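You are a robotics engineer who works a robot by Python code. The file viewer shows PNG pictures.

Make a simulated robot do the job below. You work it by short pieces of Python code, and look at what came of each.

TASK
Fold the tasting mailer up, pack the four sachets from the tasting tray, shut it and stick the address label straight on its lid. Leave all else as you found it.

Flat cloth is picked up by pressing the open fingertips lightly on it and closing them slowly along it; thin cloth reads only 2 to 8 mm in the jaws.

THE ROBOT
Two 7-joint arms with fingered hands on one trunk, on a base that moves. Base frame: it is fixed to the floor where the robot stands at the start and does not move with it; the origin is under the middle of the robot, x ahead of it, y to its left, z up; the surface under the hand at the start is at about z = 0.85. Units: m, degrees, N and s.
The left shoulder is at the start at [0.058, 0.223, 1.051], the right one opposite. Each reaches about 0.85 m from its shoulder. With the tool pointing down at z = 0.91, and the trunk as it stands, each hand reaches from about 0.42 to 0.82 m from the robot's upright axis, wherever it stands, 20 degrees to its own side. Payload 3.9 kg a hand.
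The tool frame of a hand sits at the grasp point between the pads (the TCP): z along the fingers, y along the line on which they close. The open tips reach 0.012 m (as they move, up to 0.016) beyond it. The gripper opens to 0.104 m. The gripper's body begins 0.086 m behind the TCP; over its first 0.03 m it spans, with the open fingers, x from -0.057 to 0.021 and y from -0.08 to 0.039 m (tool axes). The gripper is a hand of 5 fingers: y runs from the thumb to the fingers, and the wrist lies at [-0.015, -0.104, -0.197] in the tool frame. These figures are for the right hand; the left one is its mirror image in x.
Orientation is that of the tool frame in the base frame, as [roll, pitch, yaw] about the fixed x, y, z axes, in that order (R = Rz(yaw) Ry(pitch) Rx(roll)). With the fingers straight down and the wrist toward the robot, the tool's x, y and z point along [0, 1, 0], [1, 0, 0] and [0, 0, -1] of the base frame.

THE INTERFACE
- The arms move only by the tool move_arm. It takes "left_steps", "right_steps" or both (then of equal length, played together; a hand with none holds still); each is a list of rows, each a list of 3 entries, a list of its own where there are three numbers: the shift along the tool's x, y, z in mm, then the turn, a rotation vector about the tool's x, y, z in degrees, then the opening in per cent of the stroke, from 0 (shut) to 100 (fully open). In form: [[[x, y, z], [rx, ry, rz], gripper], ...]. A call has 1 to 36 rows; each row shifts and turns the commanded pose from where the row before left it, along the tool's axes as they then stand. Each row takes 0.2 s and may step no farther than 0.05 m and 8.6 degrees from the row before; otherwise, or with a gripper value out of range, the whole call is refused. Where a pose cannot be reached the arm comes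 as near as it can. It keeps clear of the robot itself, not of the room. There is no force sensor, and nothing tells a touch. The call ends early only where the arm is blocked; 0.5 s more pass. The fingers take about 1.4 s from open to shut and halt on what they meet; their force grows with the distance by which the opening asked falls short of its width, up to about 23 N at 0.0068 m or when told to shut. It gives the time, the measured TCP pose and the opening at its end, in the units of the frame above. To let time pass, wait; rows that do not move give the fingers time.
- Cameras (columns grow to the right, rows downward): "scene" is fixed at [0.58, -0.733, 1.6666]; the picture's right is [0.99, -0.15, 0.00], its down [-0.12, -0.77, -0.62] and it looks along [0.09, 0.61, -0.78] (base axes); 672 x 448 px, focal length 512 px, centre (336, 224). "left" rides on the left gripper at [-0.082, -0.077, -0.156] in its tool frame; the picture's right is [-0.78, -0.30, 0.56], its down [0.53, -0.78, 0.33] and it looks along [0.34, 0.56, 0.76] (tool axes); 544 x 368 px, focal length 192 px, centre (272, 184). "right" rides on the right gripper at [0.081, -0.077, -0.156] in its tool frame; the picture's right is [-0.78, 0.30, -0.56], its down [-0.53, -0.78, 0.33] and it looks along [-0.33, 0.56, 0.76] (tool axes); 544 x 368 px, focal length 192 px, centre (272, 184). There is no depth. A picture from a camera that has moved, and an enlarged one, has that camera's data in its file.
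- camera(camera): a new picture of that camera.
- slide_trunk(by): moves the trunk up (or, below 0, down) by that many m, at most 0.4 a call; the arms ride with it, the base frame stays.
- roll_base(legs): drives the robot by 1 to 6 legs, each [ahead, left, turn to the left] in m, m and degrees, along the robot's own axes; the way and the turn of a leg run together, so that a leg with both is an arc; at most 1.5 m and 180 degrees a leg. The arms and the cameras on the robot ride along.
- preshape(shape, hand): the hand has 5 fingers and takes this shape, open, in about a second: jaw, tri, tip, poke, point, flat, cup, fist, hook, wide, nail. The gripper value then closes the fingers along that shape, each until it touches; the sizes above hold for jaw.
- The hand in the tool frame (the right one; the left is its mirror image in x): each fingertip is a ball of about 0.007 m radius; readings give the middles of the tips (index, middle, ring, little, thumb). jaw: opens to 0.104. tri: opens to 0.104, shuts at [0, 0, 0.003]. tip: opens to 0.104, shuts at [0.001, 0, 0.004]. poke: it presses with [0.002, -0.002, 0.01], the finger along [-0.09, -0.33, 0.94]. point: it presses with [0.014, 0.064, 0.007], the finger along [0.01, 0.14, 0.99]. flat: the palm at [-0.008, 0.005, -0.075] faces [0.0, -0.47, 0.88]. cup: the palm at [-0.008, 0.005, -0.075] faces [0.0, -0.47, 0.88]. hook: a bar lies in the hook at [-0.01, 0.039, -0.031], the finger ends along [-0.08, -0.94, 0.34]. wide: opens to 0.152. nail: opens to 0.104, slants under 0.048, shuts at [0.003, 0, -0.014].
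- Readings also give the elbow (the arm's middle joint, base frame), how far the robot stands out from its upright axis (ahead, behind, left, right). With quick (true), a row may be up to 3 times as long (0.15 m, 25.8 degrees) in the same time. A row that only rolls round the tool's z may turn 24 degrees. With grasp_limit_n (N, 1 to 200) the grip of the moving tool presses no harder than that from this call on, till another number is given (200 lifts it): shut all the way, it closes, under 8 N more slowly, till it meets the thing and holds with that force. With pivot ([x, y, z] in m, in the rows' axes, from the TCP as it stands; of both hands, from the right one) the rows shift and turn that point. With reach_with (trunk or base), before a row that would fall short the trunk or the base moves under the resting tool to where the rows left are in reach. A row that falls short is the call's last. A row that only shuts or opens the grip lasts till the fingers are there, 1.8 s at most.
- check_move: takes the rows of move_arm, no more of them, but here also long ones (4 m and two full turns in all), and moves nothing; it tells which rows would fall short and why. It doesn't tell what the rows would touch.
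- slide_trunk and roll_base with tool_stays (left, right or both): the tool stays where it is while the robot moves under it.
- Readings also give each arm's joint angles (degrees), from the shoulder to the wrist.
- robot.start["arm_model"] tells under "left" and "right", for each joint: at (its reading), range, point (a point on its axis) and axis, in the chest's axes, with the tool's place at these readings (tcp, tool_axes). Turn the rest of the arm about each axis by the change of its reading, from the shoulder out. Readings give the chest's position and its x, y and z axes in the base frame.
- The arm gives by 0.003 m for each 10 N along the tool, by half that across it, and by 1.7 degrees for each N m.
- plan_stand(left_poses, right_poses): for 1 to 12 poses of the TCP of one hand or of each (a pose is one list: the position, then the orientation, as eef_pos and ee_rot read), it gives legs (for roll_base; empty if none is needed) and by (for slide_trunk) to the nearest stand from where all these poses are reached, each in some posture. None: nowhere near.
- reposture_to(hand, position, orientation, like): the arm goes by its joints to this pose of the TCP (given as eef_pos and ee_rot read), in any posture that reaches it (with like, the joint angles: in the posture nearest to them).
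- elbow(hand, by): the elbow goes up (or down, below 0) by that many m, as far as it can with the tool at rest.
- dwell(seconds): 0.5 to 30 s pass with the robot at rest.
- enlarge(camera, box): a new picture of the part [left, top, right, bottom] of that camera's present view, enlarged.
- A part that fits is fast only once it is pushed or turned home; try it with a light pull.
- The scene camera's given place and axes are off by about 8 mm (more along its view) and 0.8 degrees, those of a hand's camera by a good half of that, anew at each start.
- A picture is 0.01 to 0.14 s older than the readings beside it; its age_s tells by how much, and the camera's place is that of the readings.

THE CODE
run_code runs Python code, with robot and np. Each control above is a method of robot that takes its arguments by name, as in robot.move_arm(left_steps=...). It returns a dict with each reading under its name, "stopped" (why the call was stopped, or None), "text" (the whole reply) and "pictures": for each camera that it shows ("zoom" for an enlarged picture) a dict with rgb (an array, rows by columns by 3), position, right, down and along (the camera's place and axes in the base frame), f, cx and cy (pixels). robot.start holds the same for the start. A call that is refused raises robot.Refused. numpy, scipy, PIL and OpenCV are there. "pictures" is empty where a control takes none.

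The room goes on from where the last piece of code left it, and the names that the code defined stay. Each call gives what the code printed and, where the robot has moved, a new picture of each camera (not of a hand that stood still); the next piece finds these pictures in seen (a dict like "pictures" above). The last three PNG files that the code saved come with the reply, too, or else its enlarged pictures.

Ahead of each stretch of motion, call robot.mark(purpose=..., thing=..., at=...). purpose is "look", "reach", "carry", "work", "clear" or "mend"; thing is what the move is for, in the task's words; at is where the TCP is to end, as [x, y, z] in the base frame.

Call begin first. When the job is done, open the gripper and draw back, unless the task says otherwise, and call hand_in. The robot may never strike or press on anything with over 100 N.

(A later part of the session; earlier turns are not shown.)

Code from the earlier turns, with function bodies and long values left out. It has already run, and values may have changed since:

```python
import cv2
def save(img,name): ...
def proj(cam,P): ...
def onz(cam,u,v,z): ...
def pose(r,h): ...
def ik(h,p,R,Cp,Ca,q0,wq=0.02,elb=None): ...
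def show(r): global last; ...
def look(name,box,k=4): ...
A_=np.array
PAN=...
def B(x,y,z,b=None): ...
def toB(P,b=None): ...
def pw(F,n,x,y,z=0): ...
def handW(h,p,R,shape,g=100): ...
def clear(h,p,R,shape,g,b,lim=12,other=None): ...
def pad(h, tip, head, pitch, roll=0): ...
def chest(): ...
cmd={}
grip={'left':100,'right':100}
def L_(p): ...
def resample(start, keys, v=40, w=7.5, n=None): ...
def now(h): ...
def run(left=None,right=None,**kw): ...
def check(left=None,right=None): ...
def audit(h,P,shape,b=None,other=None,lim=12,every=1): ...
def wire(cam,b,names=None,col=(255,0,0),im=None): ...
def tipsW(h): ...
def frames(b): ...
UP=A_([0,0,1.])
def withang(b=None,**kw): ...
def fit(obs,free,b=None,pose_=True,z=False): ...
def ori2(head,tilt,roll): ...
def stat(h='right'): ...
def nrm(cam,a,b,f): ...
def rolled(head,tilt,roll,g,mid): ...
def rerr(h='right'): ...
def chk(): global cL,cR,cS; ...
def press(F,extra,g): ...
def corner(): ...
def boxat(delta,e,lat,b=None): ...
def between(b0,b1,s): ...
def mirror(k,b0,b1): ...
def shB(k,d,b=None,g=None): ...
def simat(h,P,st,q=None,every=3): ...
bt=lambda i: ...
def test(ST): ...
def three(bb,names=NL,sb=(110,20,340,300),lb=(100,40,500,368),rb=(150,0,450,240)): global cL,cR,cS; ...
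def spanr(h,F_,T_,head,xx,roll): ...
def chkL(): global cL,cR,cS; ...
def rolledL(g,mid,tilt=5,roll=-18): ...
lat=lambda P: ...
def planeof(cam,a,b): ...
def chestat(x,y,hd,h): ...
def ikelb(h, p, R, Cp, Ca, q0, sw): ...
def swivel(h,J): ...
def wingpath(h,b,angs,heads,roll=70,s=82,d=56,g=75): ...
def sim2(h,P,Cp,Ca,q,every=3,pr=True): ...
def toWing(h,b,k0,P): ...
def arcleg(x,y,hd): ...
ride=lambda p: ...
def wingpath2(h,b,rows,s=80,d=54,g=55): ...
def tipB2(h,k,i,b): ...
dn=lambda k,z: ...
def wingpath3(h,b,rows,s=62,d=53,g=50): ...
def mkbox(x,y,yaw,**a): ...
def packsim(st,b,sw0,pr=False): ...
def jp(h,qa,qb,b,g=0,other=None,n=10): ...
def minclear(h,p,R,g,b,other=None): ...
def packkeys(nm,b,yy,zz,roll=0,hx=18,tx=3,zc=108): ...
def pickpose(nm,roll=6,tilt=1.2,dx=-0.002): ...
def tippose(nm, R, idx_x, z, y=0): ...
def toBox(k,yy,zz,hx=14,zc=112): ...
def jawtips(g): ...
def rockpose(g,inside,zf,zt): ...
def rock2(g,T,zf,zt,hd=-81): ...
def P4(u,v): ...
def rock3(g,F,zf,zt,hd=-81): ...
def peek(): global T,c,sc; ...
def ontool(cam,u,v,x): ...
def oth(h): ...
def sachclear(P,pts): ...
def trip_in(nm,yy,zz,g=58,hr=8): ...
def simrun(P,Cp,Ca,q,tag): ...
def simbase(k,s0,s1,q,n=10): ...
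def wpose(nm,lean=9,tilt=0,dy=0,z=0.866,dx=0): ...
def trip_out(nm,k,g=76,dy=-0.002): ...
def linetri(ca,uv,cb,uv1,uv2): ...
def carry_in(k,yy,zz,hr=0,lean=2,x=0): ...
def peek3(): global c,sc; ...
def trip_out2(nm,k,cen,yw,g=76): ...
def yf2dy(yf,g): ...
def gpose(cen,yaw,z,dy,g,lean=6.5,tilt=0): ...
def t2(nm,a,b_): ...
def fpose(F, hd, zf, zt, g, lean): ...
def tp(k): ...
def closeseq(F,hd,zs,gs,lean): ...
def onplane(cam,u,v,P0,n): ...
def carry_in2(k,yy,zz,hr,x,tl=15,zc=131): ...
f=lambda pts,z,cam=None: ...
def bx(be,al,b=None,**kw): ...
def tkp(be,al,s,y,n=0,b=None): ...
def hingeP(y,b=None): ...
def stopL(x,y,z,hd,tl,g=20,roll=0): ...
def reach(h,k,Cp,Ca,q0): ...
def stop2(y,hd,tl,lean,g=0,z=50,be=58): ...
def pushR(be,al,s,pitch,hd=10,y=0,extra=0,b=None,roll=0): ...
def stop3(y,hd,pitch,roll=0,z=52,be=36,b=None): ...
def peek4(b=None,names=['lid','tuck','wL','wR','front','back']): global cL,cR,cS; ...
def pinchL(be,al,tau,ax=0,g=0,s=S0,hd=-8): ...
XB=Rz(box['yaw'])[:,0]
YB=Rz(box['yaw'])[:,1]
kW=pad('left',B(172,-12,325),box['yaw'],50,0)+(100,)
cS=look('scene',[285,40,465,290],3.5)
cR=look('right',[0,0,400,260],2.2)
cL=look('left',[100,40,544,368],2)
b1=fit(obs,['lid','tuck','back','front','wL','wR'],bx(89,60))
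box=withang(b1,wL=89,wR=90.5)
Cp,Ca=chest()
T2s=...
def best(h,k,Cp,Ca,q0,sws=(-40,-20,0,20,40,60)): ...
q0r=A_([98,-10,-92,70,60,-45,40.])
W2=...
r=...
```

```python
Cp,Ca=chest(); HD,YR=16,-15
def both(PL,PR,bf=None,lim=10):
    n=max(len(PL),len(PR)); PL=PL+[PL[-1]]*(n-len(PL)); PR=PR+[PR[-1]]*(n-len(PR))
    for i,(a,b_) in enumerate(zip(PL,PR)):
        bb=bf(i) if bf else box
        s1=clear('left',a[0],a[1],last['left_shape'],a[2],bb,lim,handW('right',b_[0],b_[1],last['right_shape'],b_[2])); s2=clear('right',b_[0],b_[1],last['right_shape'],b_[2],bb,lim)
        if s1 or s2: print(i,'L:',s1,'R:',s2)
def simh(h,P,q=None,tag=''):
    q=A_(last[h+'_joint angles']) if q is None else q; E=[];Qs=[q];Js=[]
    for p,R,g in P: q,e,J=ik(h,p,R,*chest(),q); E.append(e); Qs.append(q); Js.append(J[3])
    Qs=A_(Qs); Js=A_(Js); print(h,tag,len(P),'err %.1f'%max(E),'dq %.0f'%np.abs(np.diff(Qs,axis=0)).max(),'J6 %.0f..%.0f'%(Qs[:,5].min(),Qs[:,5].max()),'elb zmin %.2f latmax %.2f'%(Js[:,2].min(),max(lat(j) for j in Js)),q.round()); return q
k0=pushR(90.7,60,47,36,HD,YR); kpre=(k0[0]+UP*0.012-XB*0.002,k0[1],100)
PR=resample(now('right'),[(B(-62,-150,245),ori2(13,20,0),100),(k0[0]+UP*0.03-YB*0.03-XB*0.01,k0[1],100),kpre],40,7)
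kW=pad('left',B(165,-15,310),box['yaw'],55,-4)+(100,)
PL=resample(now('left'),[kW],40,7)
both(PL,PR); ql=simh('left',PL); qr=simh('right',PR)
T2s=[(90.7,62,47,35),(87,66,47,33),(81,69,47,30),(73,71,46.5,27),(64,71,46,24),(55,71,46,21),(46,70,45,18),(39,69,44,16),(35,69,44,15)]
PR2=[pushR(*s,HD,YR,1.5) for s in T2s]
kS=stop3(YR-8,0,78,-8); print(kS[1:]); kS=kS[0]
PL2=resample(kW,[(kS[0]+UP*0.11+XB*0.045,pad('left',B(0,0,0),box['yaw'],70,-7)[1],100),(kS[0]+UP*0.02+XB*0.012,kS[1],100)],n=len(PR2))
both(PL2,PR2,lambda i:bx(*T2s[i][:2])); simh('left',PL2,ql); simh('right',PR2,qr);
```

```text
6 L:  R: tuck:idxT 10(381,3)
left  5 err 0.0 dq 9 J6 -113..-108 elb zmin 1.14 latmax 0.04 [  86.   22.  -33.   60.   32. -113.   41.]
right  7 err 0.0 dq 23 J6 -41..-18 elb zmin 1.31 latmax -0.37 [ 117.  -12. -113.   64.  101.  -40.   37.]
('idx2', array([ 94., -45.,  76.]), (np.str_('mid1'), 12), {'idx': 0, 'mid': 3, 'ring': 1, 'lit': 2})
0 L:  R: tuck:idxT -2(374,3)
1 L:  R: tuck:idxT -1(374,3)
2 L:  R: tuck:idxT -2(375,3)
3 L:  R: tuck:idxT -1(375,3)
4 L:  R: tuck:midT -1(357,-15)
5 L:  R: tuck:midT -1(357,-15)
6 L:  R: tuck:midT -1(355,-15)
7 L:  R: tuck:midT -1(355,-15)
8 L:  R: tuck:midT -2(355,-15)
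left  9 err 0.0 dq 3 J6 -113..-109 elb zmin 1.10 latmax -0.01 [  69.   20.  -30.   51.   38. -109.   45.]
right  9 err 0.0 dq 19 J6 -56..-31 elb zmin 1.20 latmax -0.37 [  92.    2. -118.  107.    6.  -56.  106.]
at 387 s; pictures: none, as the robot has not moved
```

```python
ok='every row' in check(left=PL,right=PR)['text']
if ok:
    robot.mark(purpose='reach',thing='lid of the mailer',at=L_(k0[0]))
    r=run(left=PL,right=PR); stat('right'); print([toB(t).round(0).tolist() for t in tipsW('right')])
    F=frames(box); print([((t-F['tuck'][1])@F['tuck'][0]*1000).round(0).tolist() for t in tipsW('right')])
    def peek5(b=None,names=['lid','tuck','wL','wR','front','back']):
        global cS,cL,cR
        cS=look('scene',[270,60,470,300],3.5); save(wire(cS,b,names) if b else cS['rgb'],'b.png')
        cR=look('right',[60,60,440,368],2.2); save(wire(cR,b,names) if b else cR['rgb'],'a.png')
        cL=look('left',[200,60,544,368],2.2); save(wire(cL,b,names) if b else cL['rgb'],'c.png')
    peek5(box)
```

```text
every row is in reach
left fingertips at the last pose, as now bent (base frame): [[0.882, -0.183, 1.168], [0.887, -0.162, 1.157], [0.883, -0.141, 1.165], [0.864, -0.118, 1.181], [0.848, -0.219, 1.202]]
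right fingertips at the last pose, as now bent (base frame): [[0.762, -0.137, 1.138], [0.774, -0.157, 1.127], [0.774, -0.179, 1.137], [0.756, -0.207, 1.146], [0.714, -0.119, 1.155]]
t 389.5 stopped None
left [0.7861, -0.1729, 1.1665] [-166.9, 2.3, 90.4] w 0.0959 flat q [85.0, 20.9, -29.2, 60.5, 27.9, -114.4, 38.7] elb [0.5588, 0.0136, 1.1874]
right [0.6731, -0.1685, 1.1025] [173.7, -0.2, 103.3] w 0.0963 flat q [112.2, -9.9, -104.0, 65.5, 90.3, -46.5, 39.5] elb [0.3117, -0.3946, 1.3128]
left err mm [ 0.1  1.3 -1.9] deg [-0.   0.  -0.1] tips [[-12.4, 95.7, -25.3], [10.5, 106.0, -19.4], [32.5, 97.1, -24.1], [55.1, 74.7, -35.4], [-40.7, 56.3, -46.4]]
right err mm [-3.4  1.3  0.9] deg [ 0.3 -0.2  0.1] tips [[12.0, 96.0, -24.9], [-10.0, 102.8, -14.8], [-32.7, 97.6, -24.7], [-55.3, 75.3, -36.1], [41.5, 56.7, -46.9]]
t 389.5 err [-3.5  1.1  0.9] other [ 0.   1.3 -1.9] w 0.0963 tips y [  5.3 -13.6 -37.2 -65.4  22.1] z [285.3 276.  285.1 294.  303. ] tool y [ 96.  102.8  97.6  75.3  56.7]
[[30.0, 5.0, 285.0], [44.0, -14.0, 276.0], [44.0, -37.0, 285.0], [28.0, -65.0, 294.0], [-18.0, 22.0, 303.0]]
[[386.0, 5.0, -22.0], [370.0, -14.0, -20.0], [374.0, -37.0, -28.0], [393.0, -65.0, -28.0], [437.0, 22.0, -12.0]]
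at 389 s; pictures: scene, right, left, b.png, a.png, c.png
```

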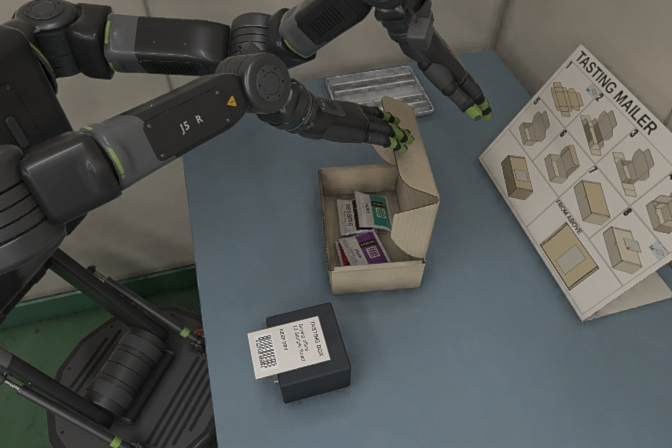

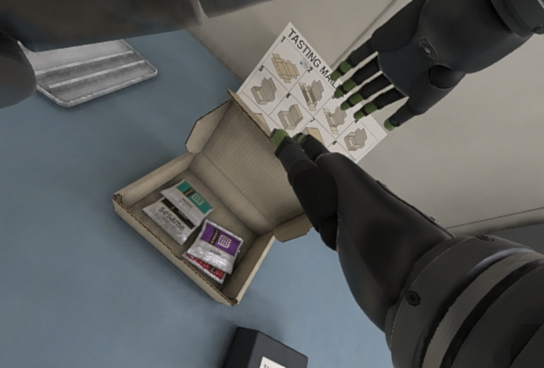

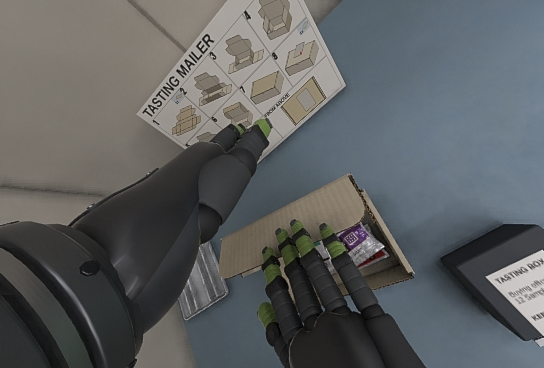

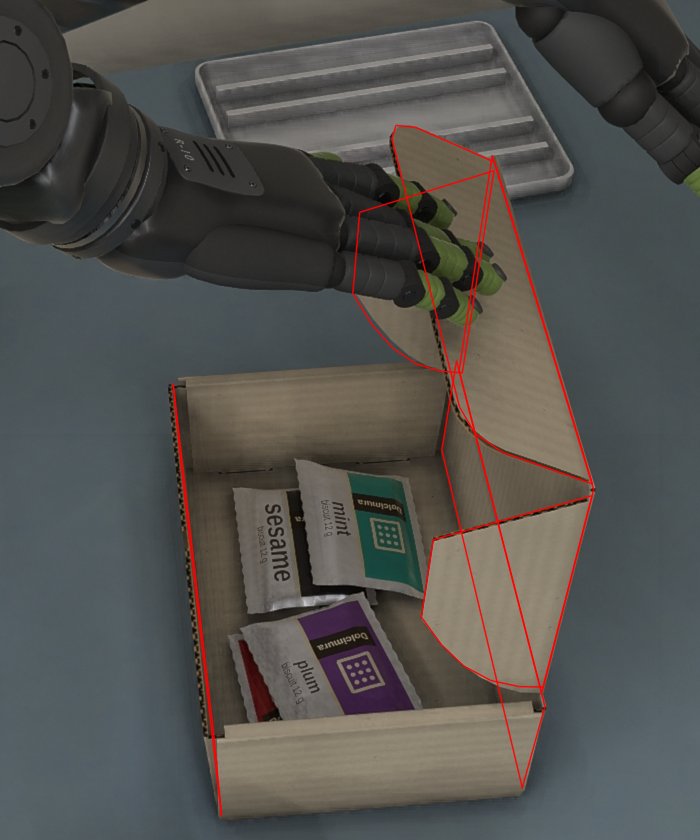

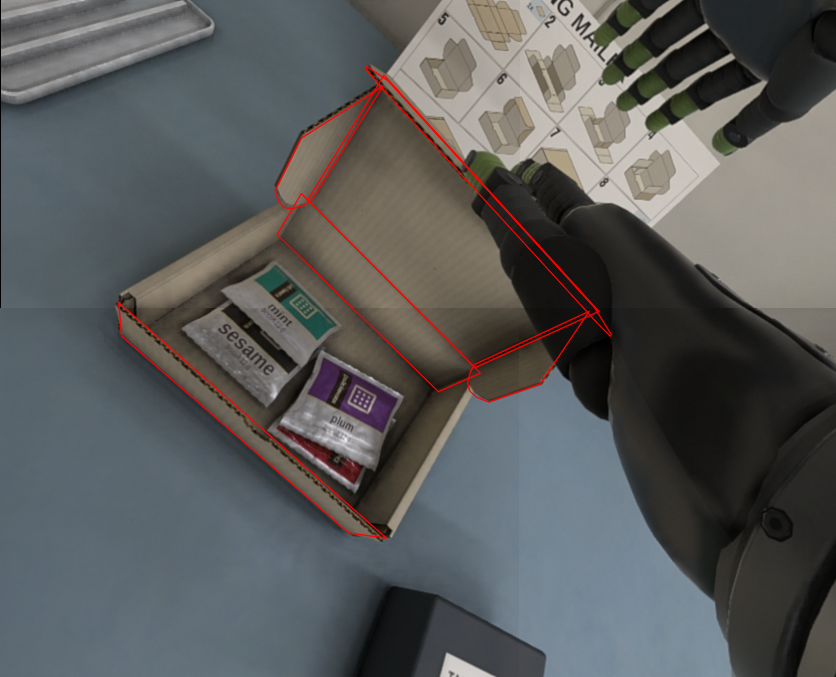

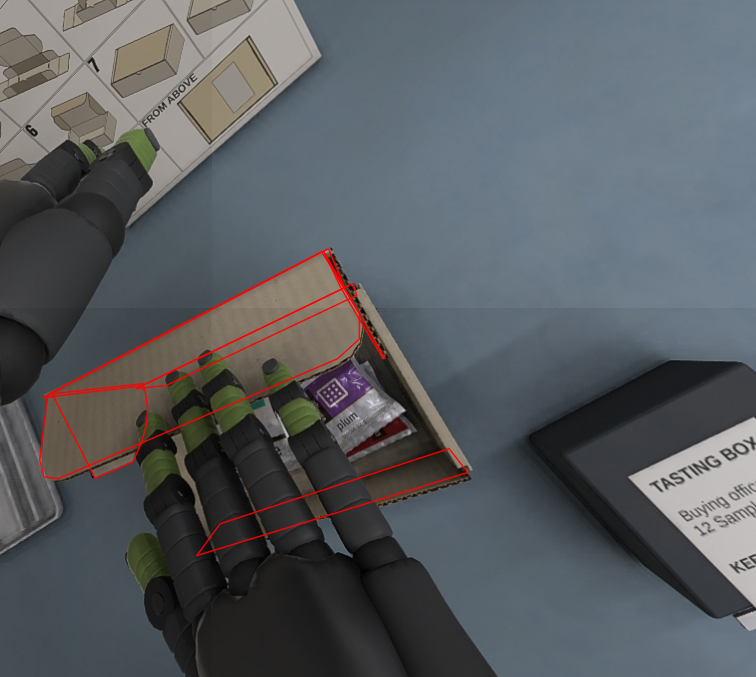

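```python
p,R=pose(last,'right'); cmd['right']=(p.copy(),cmd['right'][1])
PR2=[pushR(90.7,60,48,36,HD,YR,-2)]+[pushR(*s,HD,YR,0.5) for s in T2s]
PL2=resample(now('left'),[(kS[0]+UP*0.12+XB*0.05,pad('left',B(0,0,0),box['yaw'],70,-7)[1],100),(kS[0]+UP*0.025+XB*0.022,kS[1],100)],n=len(PR2))
ok='every row' in check(left=PL2,right=PR2)['text']
if ok:
    robot.mark(purpose='work',thing='lid of the mailer',at=L_(PR2[-1][0]))
    r=run(left=PL2,right=PR2); stat('right')
    F=frames(bx(35,69)); print([((t-F['tuck'][1])@F['tuck'][0]*1000).round(0).tolist() for t in tipsW('right')]); print([toB(t).round(0).tolist() for t in tipsW('left')])
    peek5(bx(35,69))
```

```text
every row is in reach
left fingertips at the last pose, as now bent (base frame): [[0.849, -0.191, 0.94], [0.852, -0.168, 0.928], [0.846, -0.146, 0.937], [0.833, -0.124, 0.959], [0.833, -0.22, 0.982]]
right fingertips at the last pose, as now bent (base frame): [[0.629, -0.132, 0.998], [0.645, -0.151, 0.992], [0.642, -0.175, 0.998], [0.622, -0.203, 0.998], [0.578, -0.115, 0.999]]
t 392.7 stopped None
left [0.7567, -0.1857, 0.9773] [-143.5, 1.5, 95.2] w 0.0959 flat q [70.2, 17.2, -24.8, 47.0, 32.2, -109.1, 41.3] elb [0.5433, -0.0002, 1.1067]
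right [0.5593, -0.1618, 0.9326] [152.7, 0.1, 103.7] w 0.0963 flat q [81.4, 7.4, -107.7, 107.7, 5.8, -57.0, 91.3] elb [0.2801, -0.4905, 1.1433]
left err mm [-0.7  1.   0.2] deg [0.1 0.4 0.2] tips [[-12.4, 95.7, -25.3], [10.5, 106.0, -19.4], [32.5, 97.1, -24.1], [55.1, 74.7, -35.4], [-40.7, 56.3, -46.4]]
right err mm [ 0.6 -2.7  0.5] deg [-0.  -0.3  0.5] tips [[12.0, 96.0, -24.9], [-9.3, 106.4, -18.5], [-33.3, 95.8, -21.9], [-55.3, 75.3, -36.1], [41.5, 56.7, -46.9]]
t 392.7 err [ 0.8 -2.7  0.5] other [-0.7  1.   0.2] w 0.0963 tips y [  1.9 -15.1 -41.2 -69.4  17.3] z [146.2 145.4 143.6 146.8 147.7] tool y [ 96.  106.4  95.8  75.3  56.7]
[[369.0, 2.0, -19.0], [354.0, -15.0, -9.0], [358.0, -41.0, -9.0], [371.0, -69.0, -22.0], [410.0, 17.0, -49.0]]
[[122.0, -45.0, 89.0], [124.0, -22.0, 77.0], [116.0, -1.0, 86.0], [102.0, 21.0, 107.0], [107.0, -75.0, 130.0]]
at 393 s; pictures: scene, right, left, b.png, a.png, c.png
```

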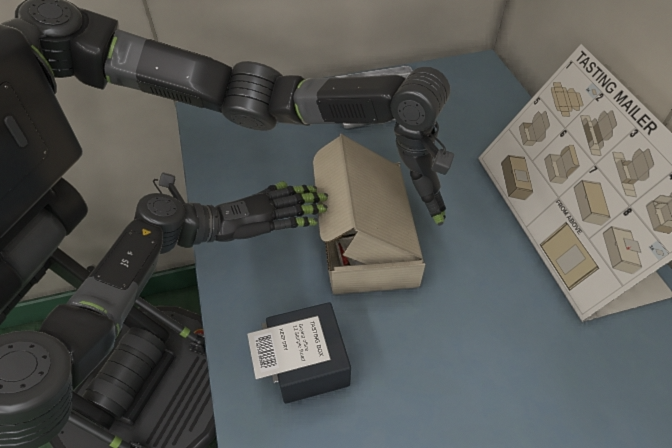

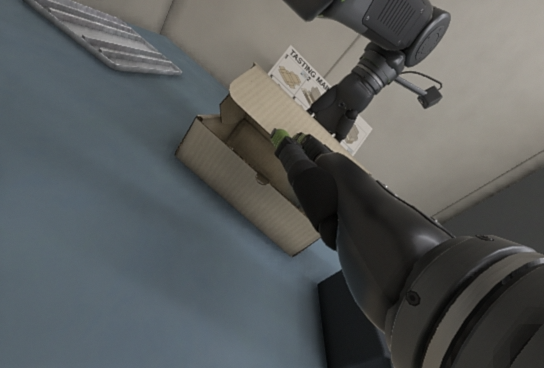

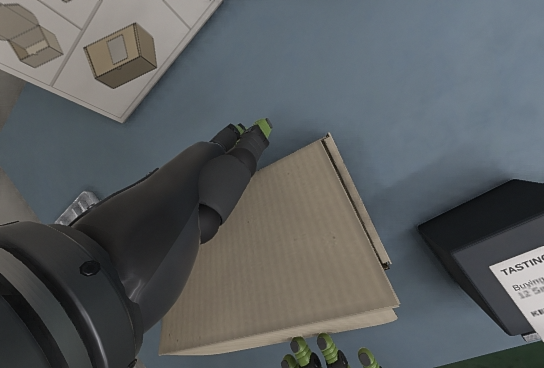

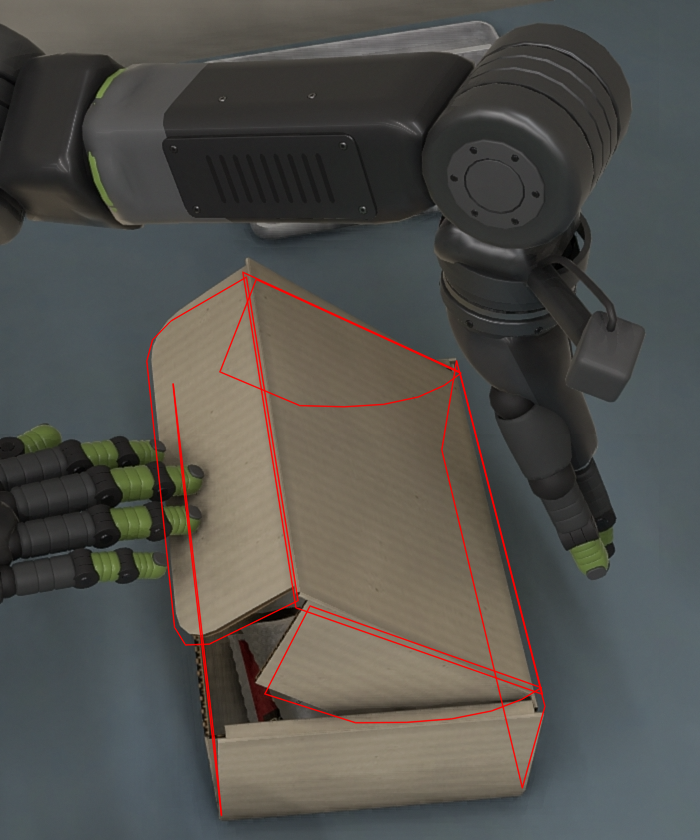

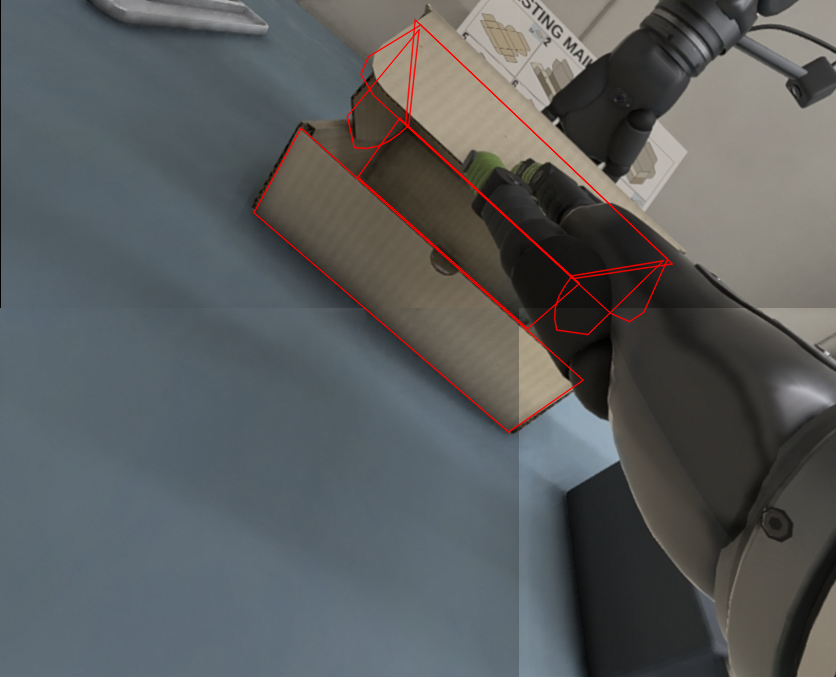

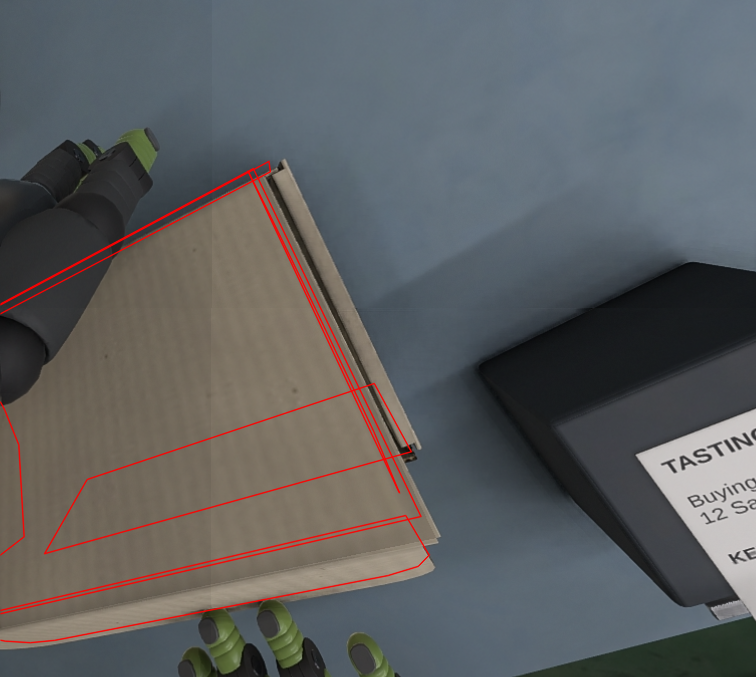

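```python
obs=[(cS,'lid',(310.5,-113),(298,594)),(cS,'lid',(310.5,113),(248,260)),(cS,'wR',(280,-179),(257,682)),(cS,'back',(157,-121),(541,704)),(cS,'back',(81,-121),(523,790)),(cS,'front',(-81,-121.3),(220,817)),(cS,'front',(-155.5,-121),(205,738)),(cS,'tuck',(373,-103),(187,638)),(cS,'tuck',(378,90),(151,348)),
(cR,'lid',(310.5,113),(428,7)),(cR,'front',(-155.5,121.3),(301,125)),(cR,'front',(-81,121.3),(254,211)),(cR,'front',(-81,-121.3),(511,433)),(cR,'wL',(280,179),(352,103))]
b1=fit(obs,['lid','tuck','back','front','wL','wR'],bx(36,69))
be=180-b1['a']['back']-b1['a']['lid']; print('beta',be)
F=frames(b1); print([((t-F['tuck'][1])@F['tuck'][0]*1000).round(0).tolist() for t in tipsW('right')])
print('L tips in scene',proj(cS,tipsW('left')).round(0).tolist(),'R tips',proj(cS,tipsW('right')).round(0).tolist())
print('hinge R in L cam',toB(onz(cL,281,164,0.8525+0.076),b1).round(1),'front corner',toB(onz(cL,416,455,0.8525+0.075),b1).round(1))
save(wire(cS,b1,['lid','tuck','wL','wR','front','back']),'b.png'); save(wire(cR,b1,['lid','tuck','wL','wR','front','back']),'a.png')
```

```text
c [ 0.73   -0.1397  0.8525] yaw -3.1 {'front': 85.1, 'back': 91.7, 'lid': 49.4, 'wR': 91.4, 'eBR': 90.7, 'sR': 90.0, 'eFR': 90.0, 'tR': 80.0, 'iR': 101.0, 'eBL': 92.0, 'eFL': 88.0, 'sL': 90.0, 'tL': 80.0, 'iL': 101.0, 'wL': 87.8, 'tuck': 72.7} tip None res [ 2.  3.  0.  0.  2. -0. -5.  4. -1. -1.  1. -1.  2. -0.  2. -4.  0.  1. -3.  2. -3.  3.  1.  1. -2. -0. -0.  0.]
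beta 38.84697066199763
[[375.0, 2.0, -14.0], [361.0, -15.0, -3.0], [365.0, -41.0, -3.0], [377.0, -70.0, -16.0], [417.0, 17.0, -44.0]]
L tips in scene [[595.0, 563.0], [585.0, 543.0], [564.0, 503.0], [535.0, 448.0], [592.0, 560.0]] R tips [[151.0, 454.0], [189.0, 478.0], [186.0, 521.0], [155.0, 565.0], [46.0, 438.0]]
hinge R in L cam [  78.1 -124.7   76. ] front corner [ -83.4 -122.7   75. ]
at 393 s; pictures: b.png, a.png
```

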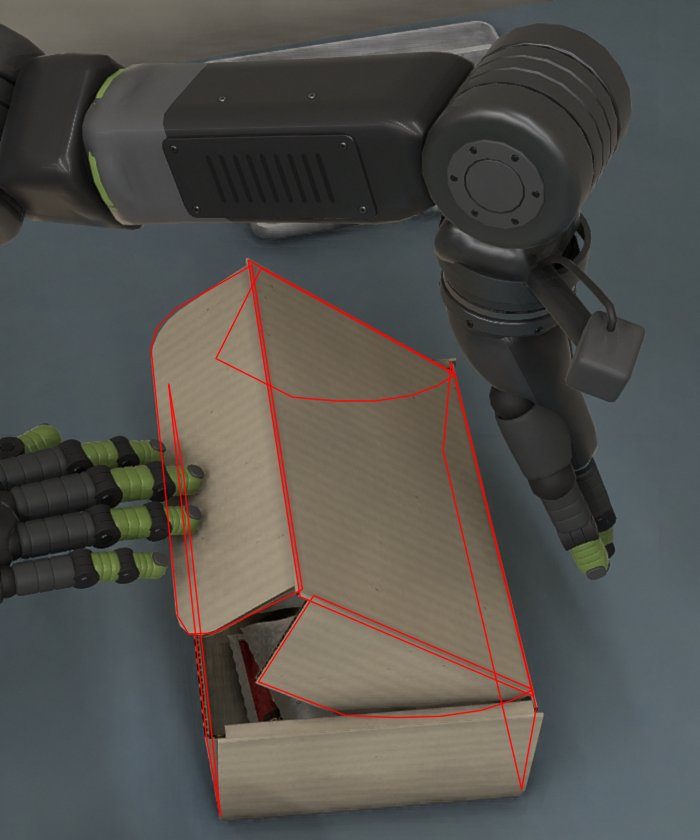

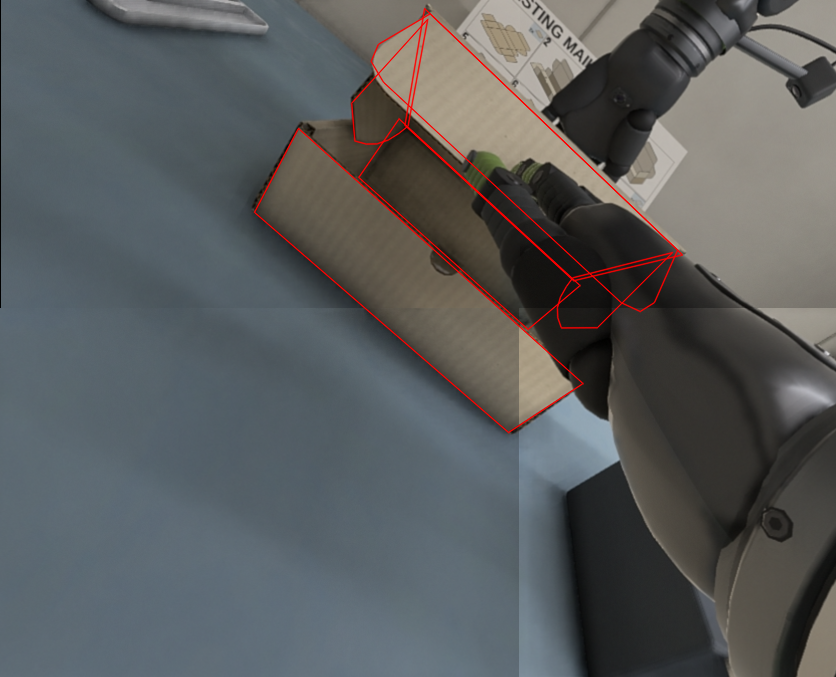

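```python
box=withang(b1,wL=89,wR=91)
kS2=(kS[0]-XB*0.002,kS[1],100)
PL3=[(kS2[0]+UP*0.008+XB*0.012,kS2[1],100),(kS2[0]+XB*0.003,kS2[1],100),kS2]
k_=pushR(38.8,72.7,50,15,HD+0.3,YR,5.5); print(((k_[0]-now('right')[0])*1000).round(1))
T3=[(37.5,78,49.3,14,6),(36,84,48.5,13,7),(34,90,47.5,12,8),(32,96,46.7,11,9),(30,101,46,10,10)]
PR3=[pushR(be,al,s,pt,HD,YR,ex) for be,al,s,pt,ex in T3]
both([kS2]*len(PR3),PR3,lambda i:bx(*T3[i][:2]),5); simh('right',PR3); simh('left',PL3)
r=run(left=PL3,right=[now('right')]*3+PR3); stat('right'); print([toB(t).round(0).tolist() for t in tipsW('right')],[toB(t).round(0).tolist() for t in tipsW('left')])
peek5(bx(30,101))
```

```text
[-0.1  0.1  0.7]
0 L: back:litT 2(166,20) | lid:litT -1(162,20) R: tuck:midT -6(360,-15)
1 L: back:litT 2(166,20) | lid:litT -1(162,20) R: tuck:midT -7(359,-15)
2 L: back:litT 2(166,20) | lid:litT -1(162,20) R: tuck:midT -8(358,-15)
3 L: back:litT 2(166,20) | lid:litT -1(161,20) R: tuck:midT -8(357,-15)
4 L: back:litT 2(166,20) | lid:litT -1(161,20) R: tuck:midT -8(356,-15)
right  5 err 0.0 dq 3 J6 -57..-53 elb zmin 1.10 latmax -0.46 [  73.    6. -109.   99.   -8.  -53.   96.]
left  3 err 0.0 dq 4 J6 -111..-109 elb zmin 1.07 latmax -0.01 [  64.   18.  -24.   56.   33. -111.   45.]
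t 394.9 stopped None
left [0.7336, -0.1842, 0.9513] [-143.9, 1.3, 95.0] w 0.0959 flat q [63.1, 18.4, -23.9, 57.1, 32.6, -110.9, 44.9] elb [0.5355, 0.015, 1.0757]
right [0.5801, -0.1595, 0.8869] [147.1, 0.3, 103.1] w 0.0963 flat q [72.5, 6.0, -109.3, 99.0, -10.0, -53.4, 96.3] elb [0.2721, -0.4823, 1.0915]
left err mm [ 0.2  1.3 -0.8] deg [ 0.4  0.  -0. ] tips [[-12.4, 95.7, -25.3], [10.5, 106.0, -19.4], [32.0, 97.7, -24.2], [55.4, 76.7, -37.8], [-40.7, 56.3, -46.4]]
right err mm [-0.5 -1.4 -0.5] deg [-0.1 -0.9  0.2] tips [[12.0, 96.0, -24.9], [-11.4, 106.7, -19.6], [-33.3, 96.9, -24.5], [-55.3, 75.3, -36.1], [41.5, 56.7, -46.9]]
t 394.9 err [-0.4 -1.4 -0.5] other [ 0.1  1.3 -0.8] w 0.0963 tips y [  2.8 -16.4 -40.5 -68.4  18.5] z [107.4 108.9 107.8 105.9 104.4] tool y [ 96.  106.7  96.9  75.3  56.7]
[[-88.0, 3.0, 107.0], [-70.0, -16.0, 109.0], [-74.0, -40.0, 108.0], [-91.0, -68.0, 106.0], [-139.0, 19.0, 104.0]] [[99.0, -44.0, 63.0], [101.0, -21.0, 52.0], [94.0, -0.0, 60.0], [82.0, 22.0, 83.0], [84.0, -74.0, 104.0]]
at 395 s; pictures: scene, right, left, b.png, a.png, c.png
```

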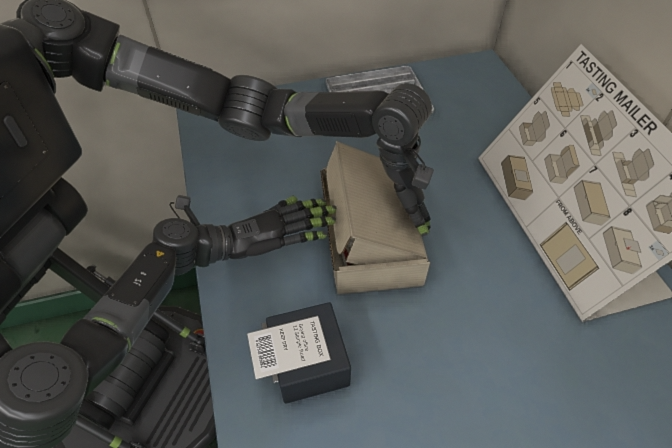

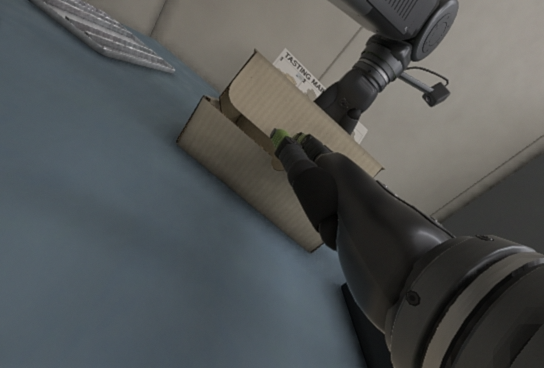

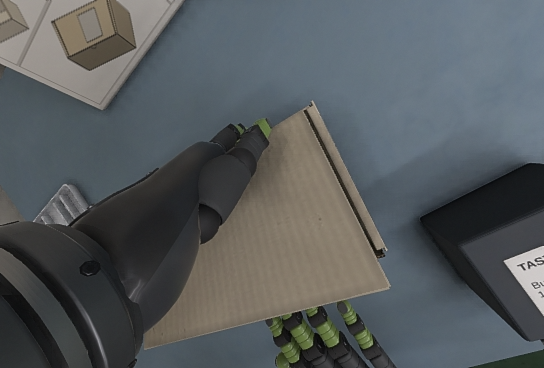

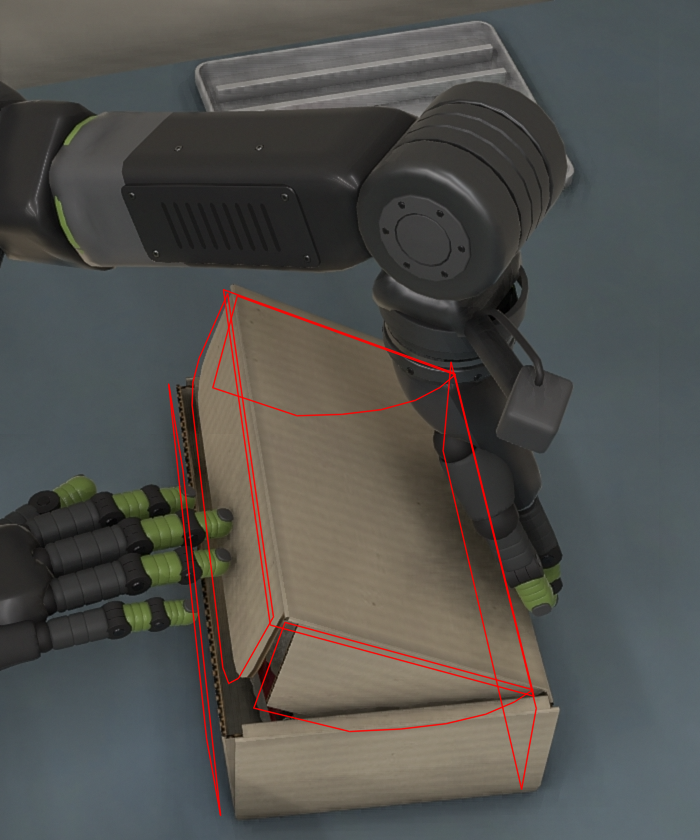

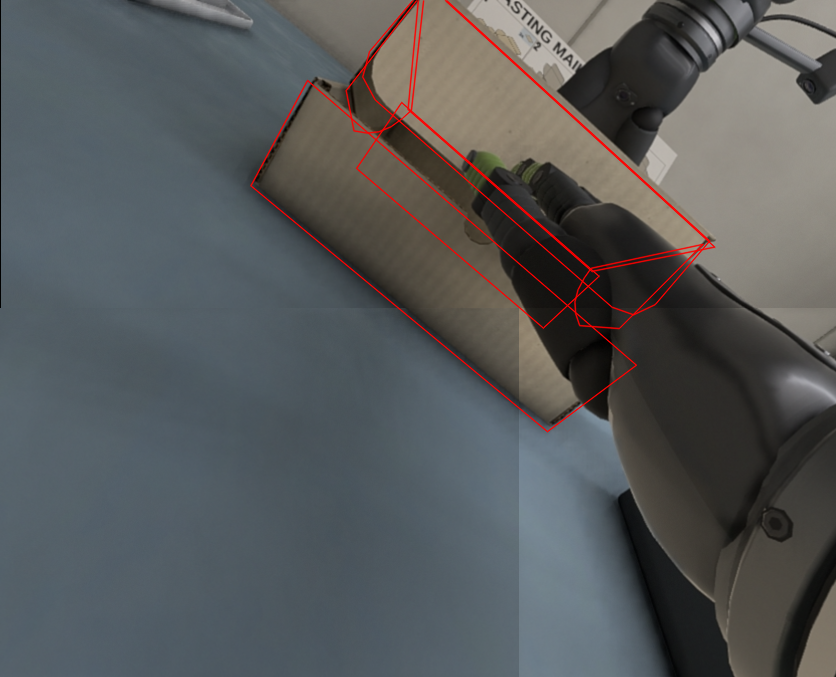

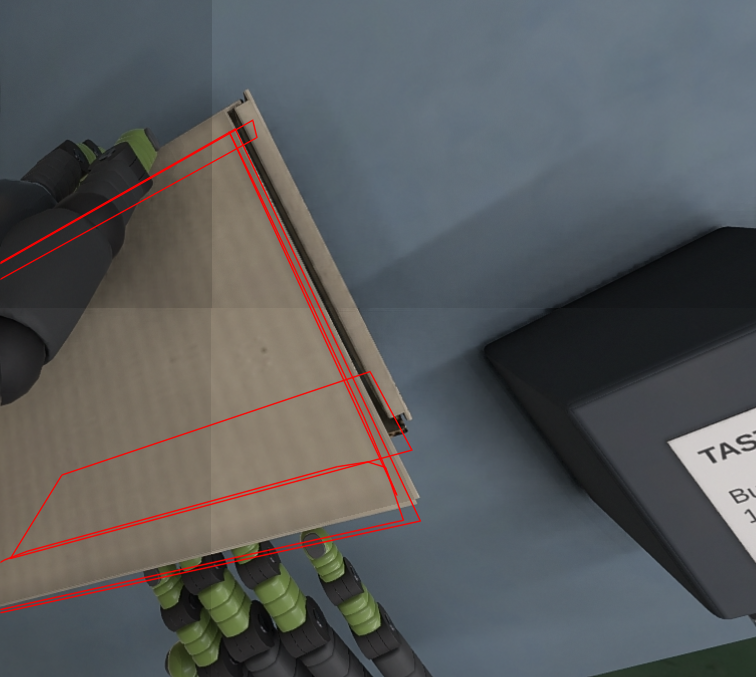

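```python
obs=[(cS,'lid',(310.5,-113),(286,616)),(cS,'lid',(310.5,113),(232,286)),(cS,'wR',(280,-179),(266,710)),(cS,'back',(157,-121),(553,699)),(cS,'back',(81,-121),(539,788)),(cS,'front',(-81,-121.3),(236,817)),(cS,'front',(-155.5,-121),(223,739)),(cS,'front',(-155.5,121),(178,386)),(cS,'tuck',(373,-103),(243,678)),(cS,'tuck',(378,90),(199,388)),
(cR,'lid',(310.5,-113),(712,238)),(cR,'front',(-155.5,121.3),(316,79)),(cR,'front',(-81,121.3),(257,184)),(cR,'front',(-81,-121.3),(551,426)),(cR,'wL',(280,179),(349,90)),(cR,'tuck',(378,90),(385,104))]
b1=fit(obs,['lid','tuck','back','front','wL','wR'],bx(30,101))
be=180-b1['a']['back']-b1['a']['lid']; print('beta',be)
F=frames(b1); print([((t-F['tuck'][1])@F['tuck'][0]*1000).round(0).tolist() for t in tipsW('right')])
print('tip',toB(pw(F,'tuck',378,0,-1.3),b1).round(1),'wall',toB(pw(F,'front',-155.5,0,1.3),b1).round(1),'hinge',toB(pw(F,'lid',157,0,0),b1).round(1))
save(wire(cS,b1,['lid','tuck','wL','wR','front','back']),'b.png'); save(wire(cR,b1,['lid','tuck','wL','wR','front','back']),'a.png')
z=robot.enlarge(camera='scene',box=[300,150,412,280])['pictures']['zoom']; save(cv2.resize(z['rgb'],None,fx=1.6,fy=1.6,interpolation=cv2.INTER_CUBIC),'z.png')
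```

```text
c [ 0.7367 -0.1393  0.8525] yaw -2.3 {'front': 85.2, 'back': 92.9, 'lid': 55.7, 'wR': 87.9, 'eBR': 90.7, 'sR': 90.0, 'eFR': 90.0, 'tR': 80.0, 'iR': 101.0, 'eBL': 92.0, 'eFL': 88.0, 'sL': 90.0, 'tL': 80.0, 'iL': 101.0, 'wL': 89.0, 'tuck': 101.2} tip None res [ 3.  4.  1. -1.  2. -0. -4.  5. -2. -3.  1. -2.  1. -2. -0. -2.  0.  1.  1. 12.  1.  2. -3.  3. -0.  1. -3. -2.  3. -3. -3. -8.]
beta 31.36152568961129
[[369.0, 3.0, -22.0], [361.0, -16.0, -6.0], [364.0, -40.0, -10.0], [372.0, -68.0, -26.0], [389.0, 20.0, -69.0]]
tip [-78.4   0.   91.5] wall [-85.9   0.   73.1] hinge [77.1  0.  74.6]
at 395 s; pictures: b.png, a.png, z.png
```

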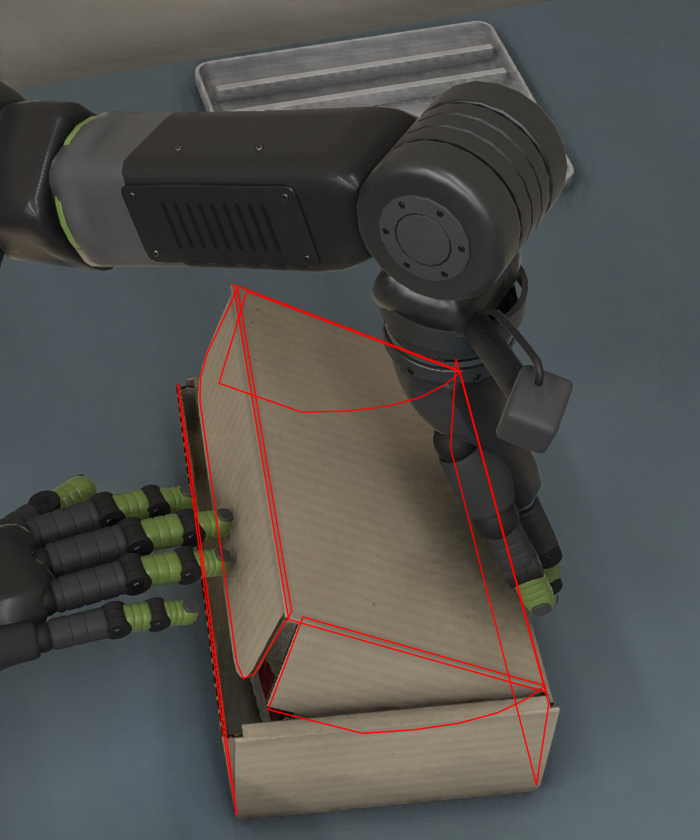

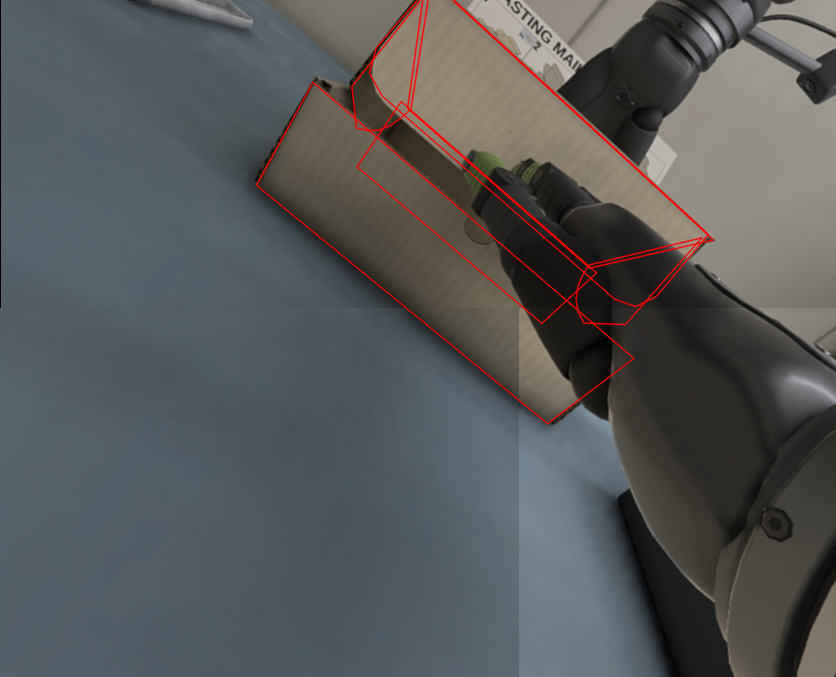

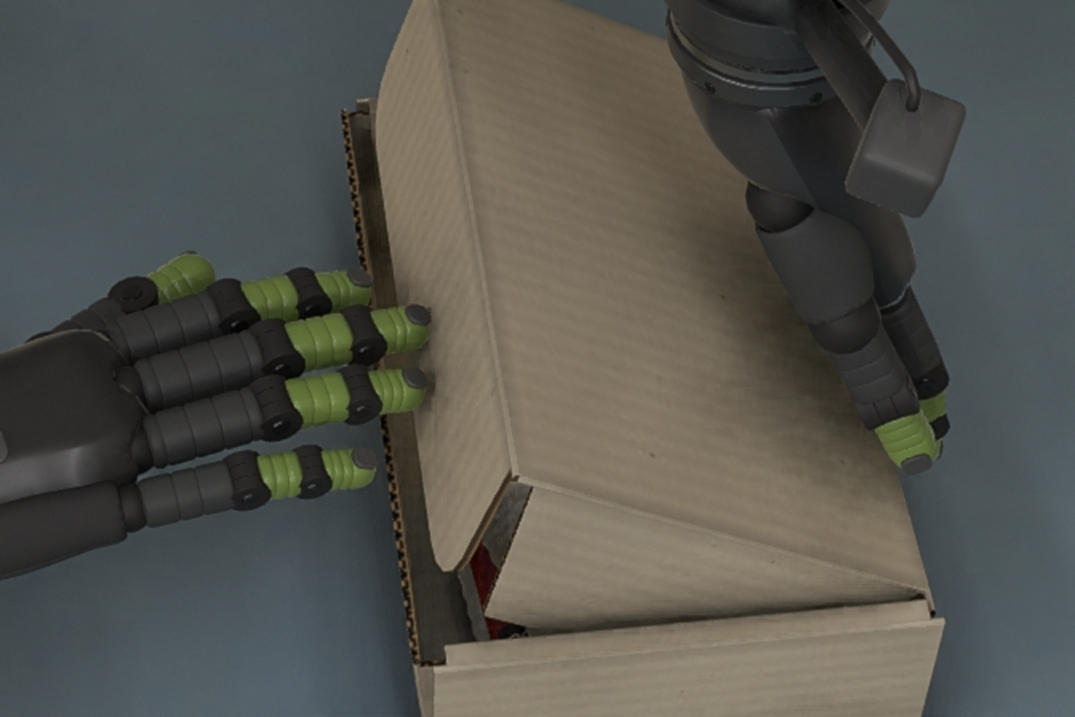

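```python
import inspect
box=withang(b1,wL=89,wR=90)
print(box)
```

```text
{'c': array([ 0.7367, -0.1393,  0.8525]), 'yaw': np.float64(-2.2999770354658677), 'a': {'front': np.float64(85.24656216043448), 'back': np.float64(92.94429133437546), 'lid': np.float64(55.694182976013245), 'wR': 90, 'eBR': np.float64(90.69447064411794), 'sR': 90, 'eFR': 90, 'tR': 80, 'iR': 101, 'eBL': 92, 'eFL': 88, 'sL': 90, 'tL': 80, 'iL': 101, 'wL': 89, 'tuck': np.float64(101.24887701548568)}}
at 395 s; pictures: none, as the robot has not moved
```

```python
peek5(box)
stat('right')
p,R=pose(last,'right')
print(toB(p), cmd['right'][0], p)
print(PAN.keys())
for k in PAN: print(k,PAN[k][3])
print([ (toB(t)).round(1) for t in tipsW('right')])
print([ (toB(t)).round(1) for t in tipsW('left')])
```

```text
t 394.9 err [-0.4 -1.4 -0.5] other [ 0.1  1.3 -0.8] w 0.0963 tips y [  3.3 -16.1 -40.1 -67.8  19.8] z [107.4 108.9 107.8 105.9 104.4] tool y [ 96.  106.7  96.9  75.3  56.7]
[-155.6399  -26.4372   34.4   ] [ 0.5806 -0.1581  0.8874] [ 0.5801 -0.1595  0.8869]
dict_keys(['base', 'front', 'back', 'lid', 'tuck', 'eFL', 'eBL', 'wL', 'sL', 'tL', 'iL', 'eFR', 'eBR', 'wR', 'sR', 'tR', 'iR'])
base [(-81, -122.5), (81, -122.5), (81, 122.5), (-81, 122.5)]
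front [(-155.5, -121.3), (-81, -121.3), (-81, 121.3), (-155.5, 121.3)]
back [(81, -121), (157, -121), (157, 121), (81, 121)]
lid [(157, -113), (310.5, -113), (310.5, 113), (157, 113)]
tuck [(310.5, -109), (360, -109), (373, -103), (378, -90), (378, 90), (373, 103), (360, 109), (310.5, 109)]
eFL [(-83, 120.5), (-83, 192), (-87, 196), (-138, 196), (-151, 171), (-153.5, 120.5)]
eBL [(153.5, 120.5), (151, 171), (138, 196), (87, 196), (83, 192), (83, 120.5)]
wL [(158, 111.5), (160, 124), (167, 139), (181, 154), (200, 167), (223.5, 179), (280, 179), (303, 111.5)]
sL [(-80.5, 122.5), (80.5, 122.5), (80.5, 200), (-80.5, 200)]
tL [(-76.5, 200), (76.5, 200), (76.5, 207), (-76.5, 207)]
iL [(-76.5, 207), (76.5, 207), (76.5, 279.5), (-76.5, 279.5)]
eFR [(-153.5, -120.5), (-151, -171), (-138, -196), (-87, -196), (-83, -192), (-83, -120.5)]
eBR [(83, -120.5), (83, -192), (87, -196), (138, -196), (151, -171), (153.5, -120.5)]
wR [(303, -111.5), (280, -179), (223.5, -179), (200, -167), (181, -154), (167, -139), (160, -124), (158, -111.5)]
sR [(-80.5, -200), (80.5, -200), (80.5, -122.5), (-80.5, -122.5)]
tR [(-76.5, -207), (76.5, -207), (76.5, -200), (-76.5, -200)]
iR [(-76.5, -279.5), (76.5, -279.5), (76.5, -207), (-76.5, -207)]
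[array([-94.3,   3.3, 107.4]), array([-76.6, -16.1, 108.9]), array([-81.3, -40.1, 107.8]), array([-99. , -67.8, 105.9]), array([-145.4,   19.8,  104.4])]
[array([ 91.9, -46.3,  63.1]), array([ 93.8, -23.3,  51.8]), array([87.2, -2.2, 60.1]), array([75.3, 20.4, 82.9]), array([ 76.1, -76. , 104. ])]
at 395 s; pictures: b.png, a.png, c.png
```

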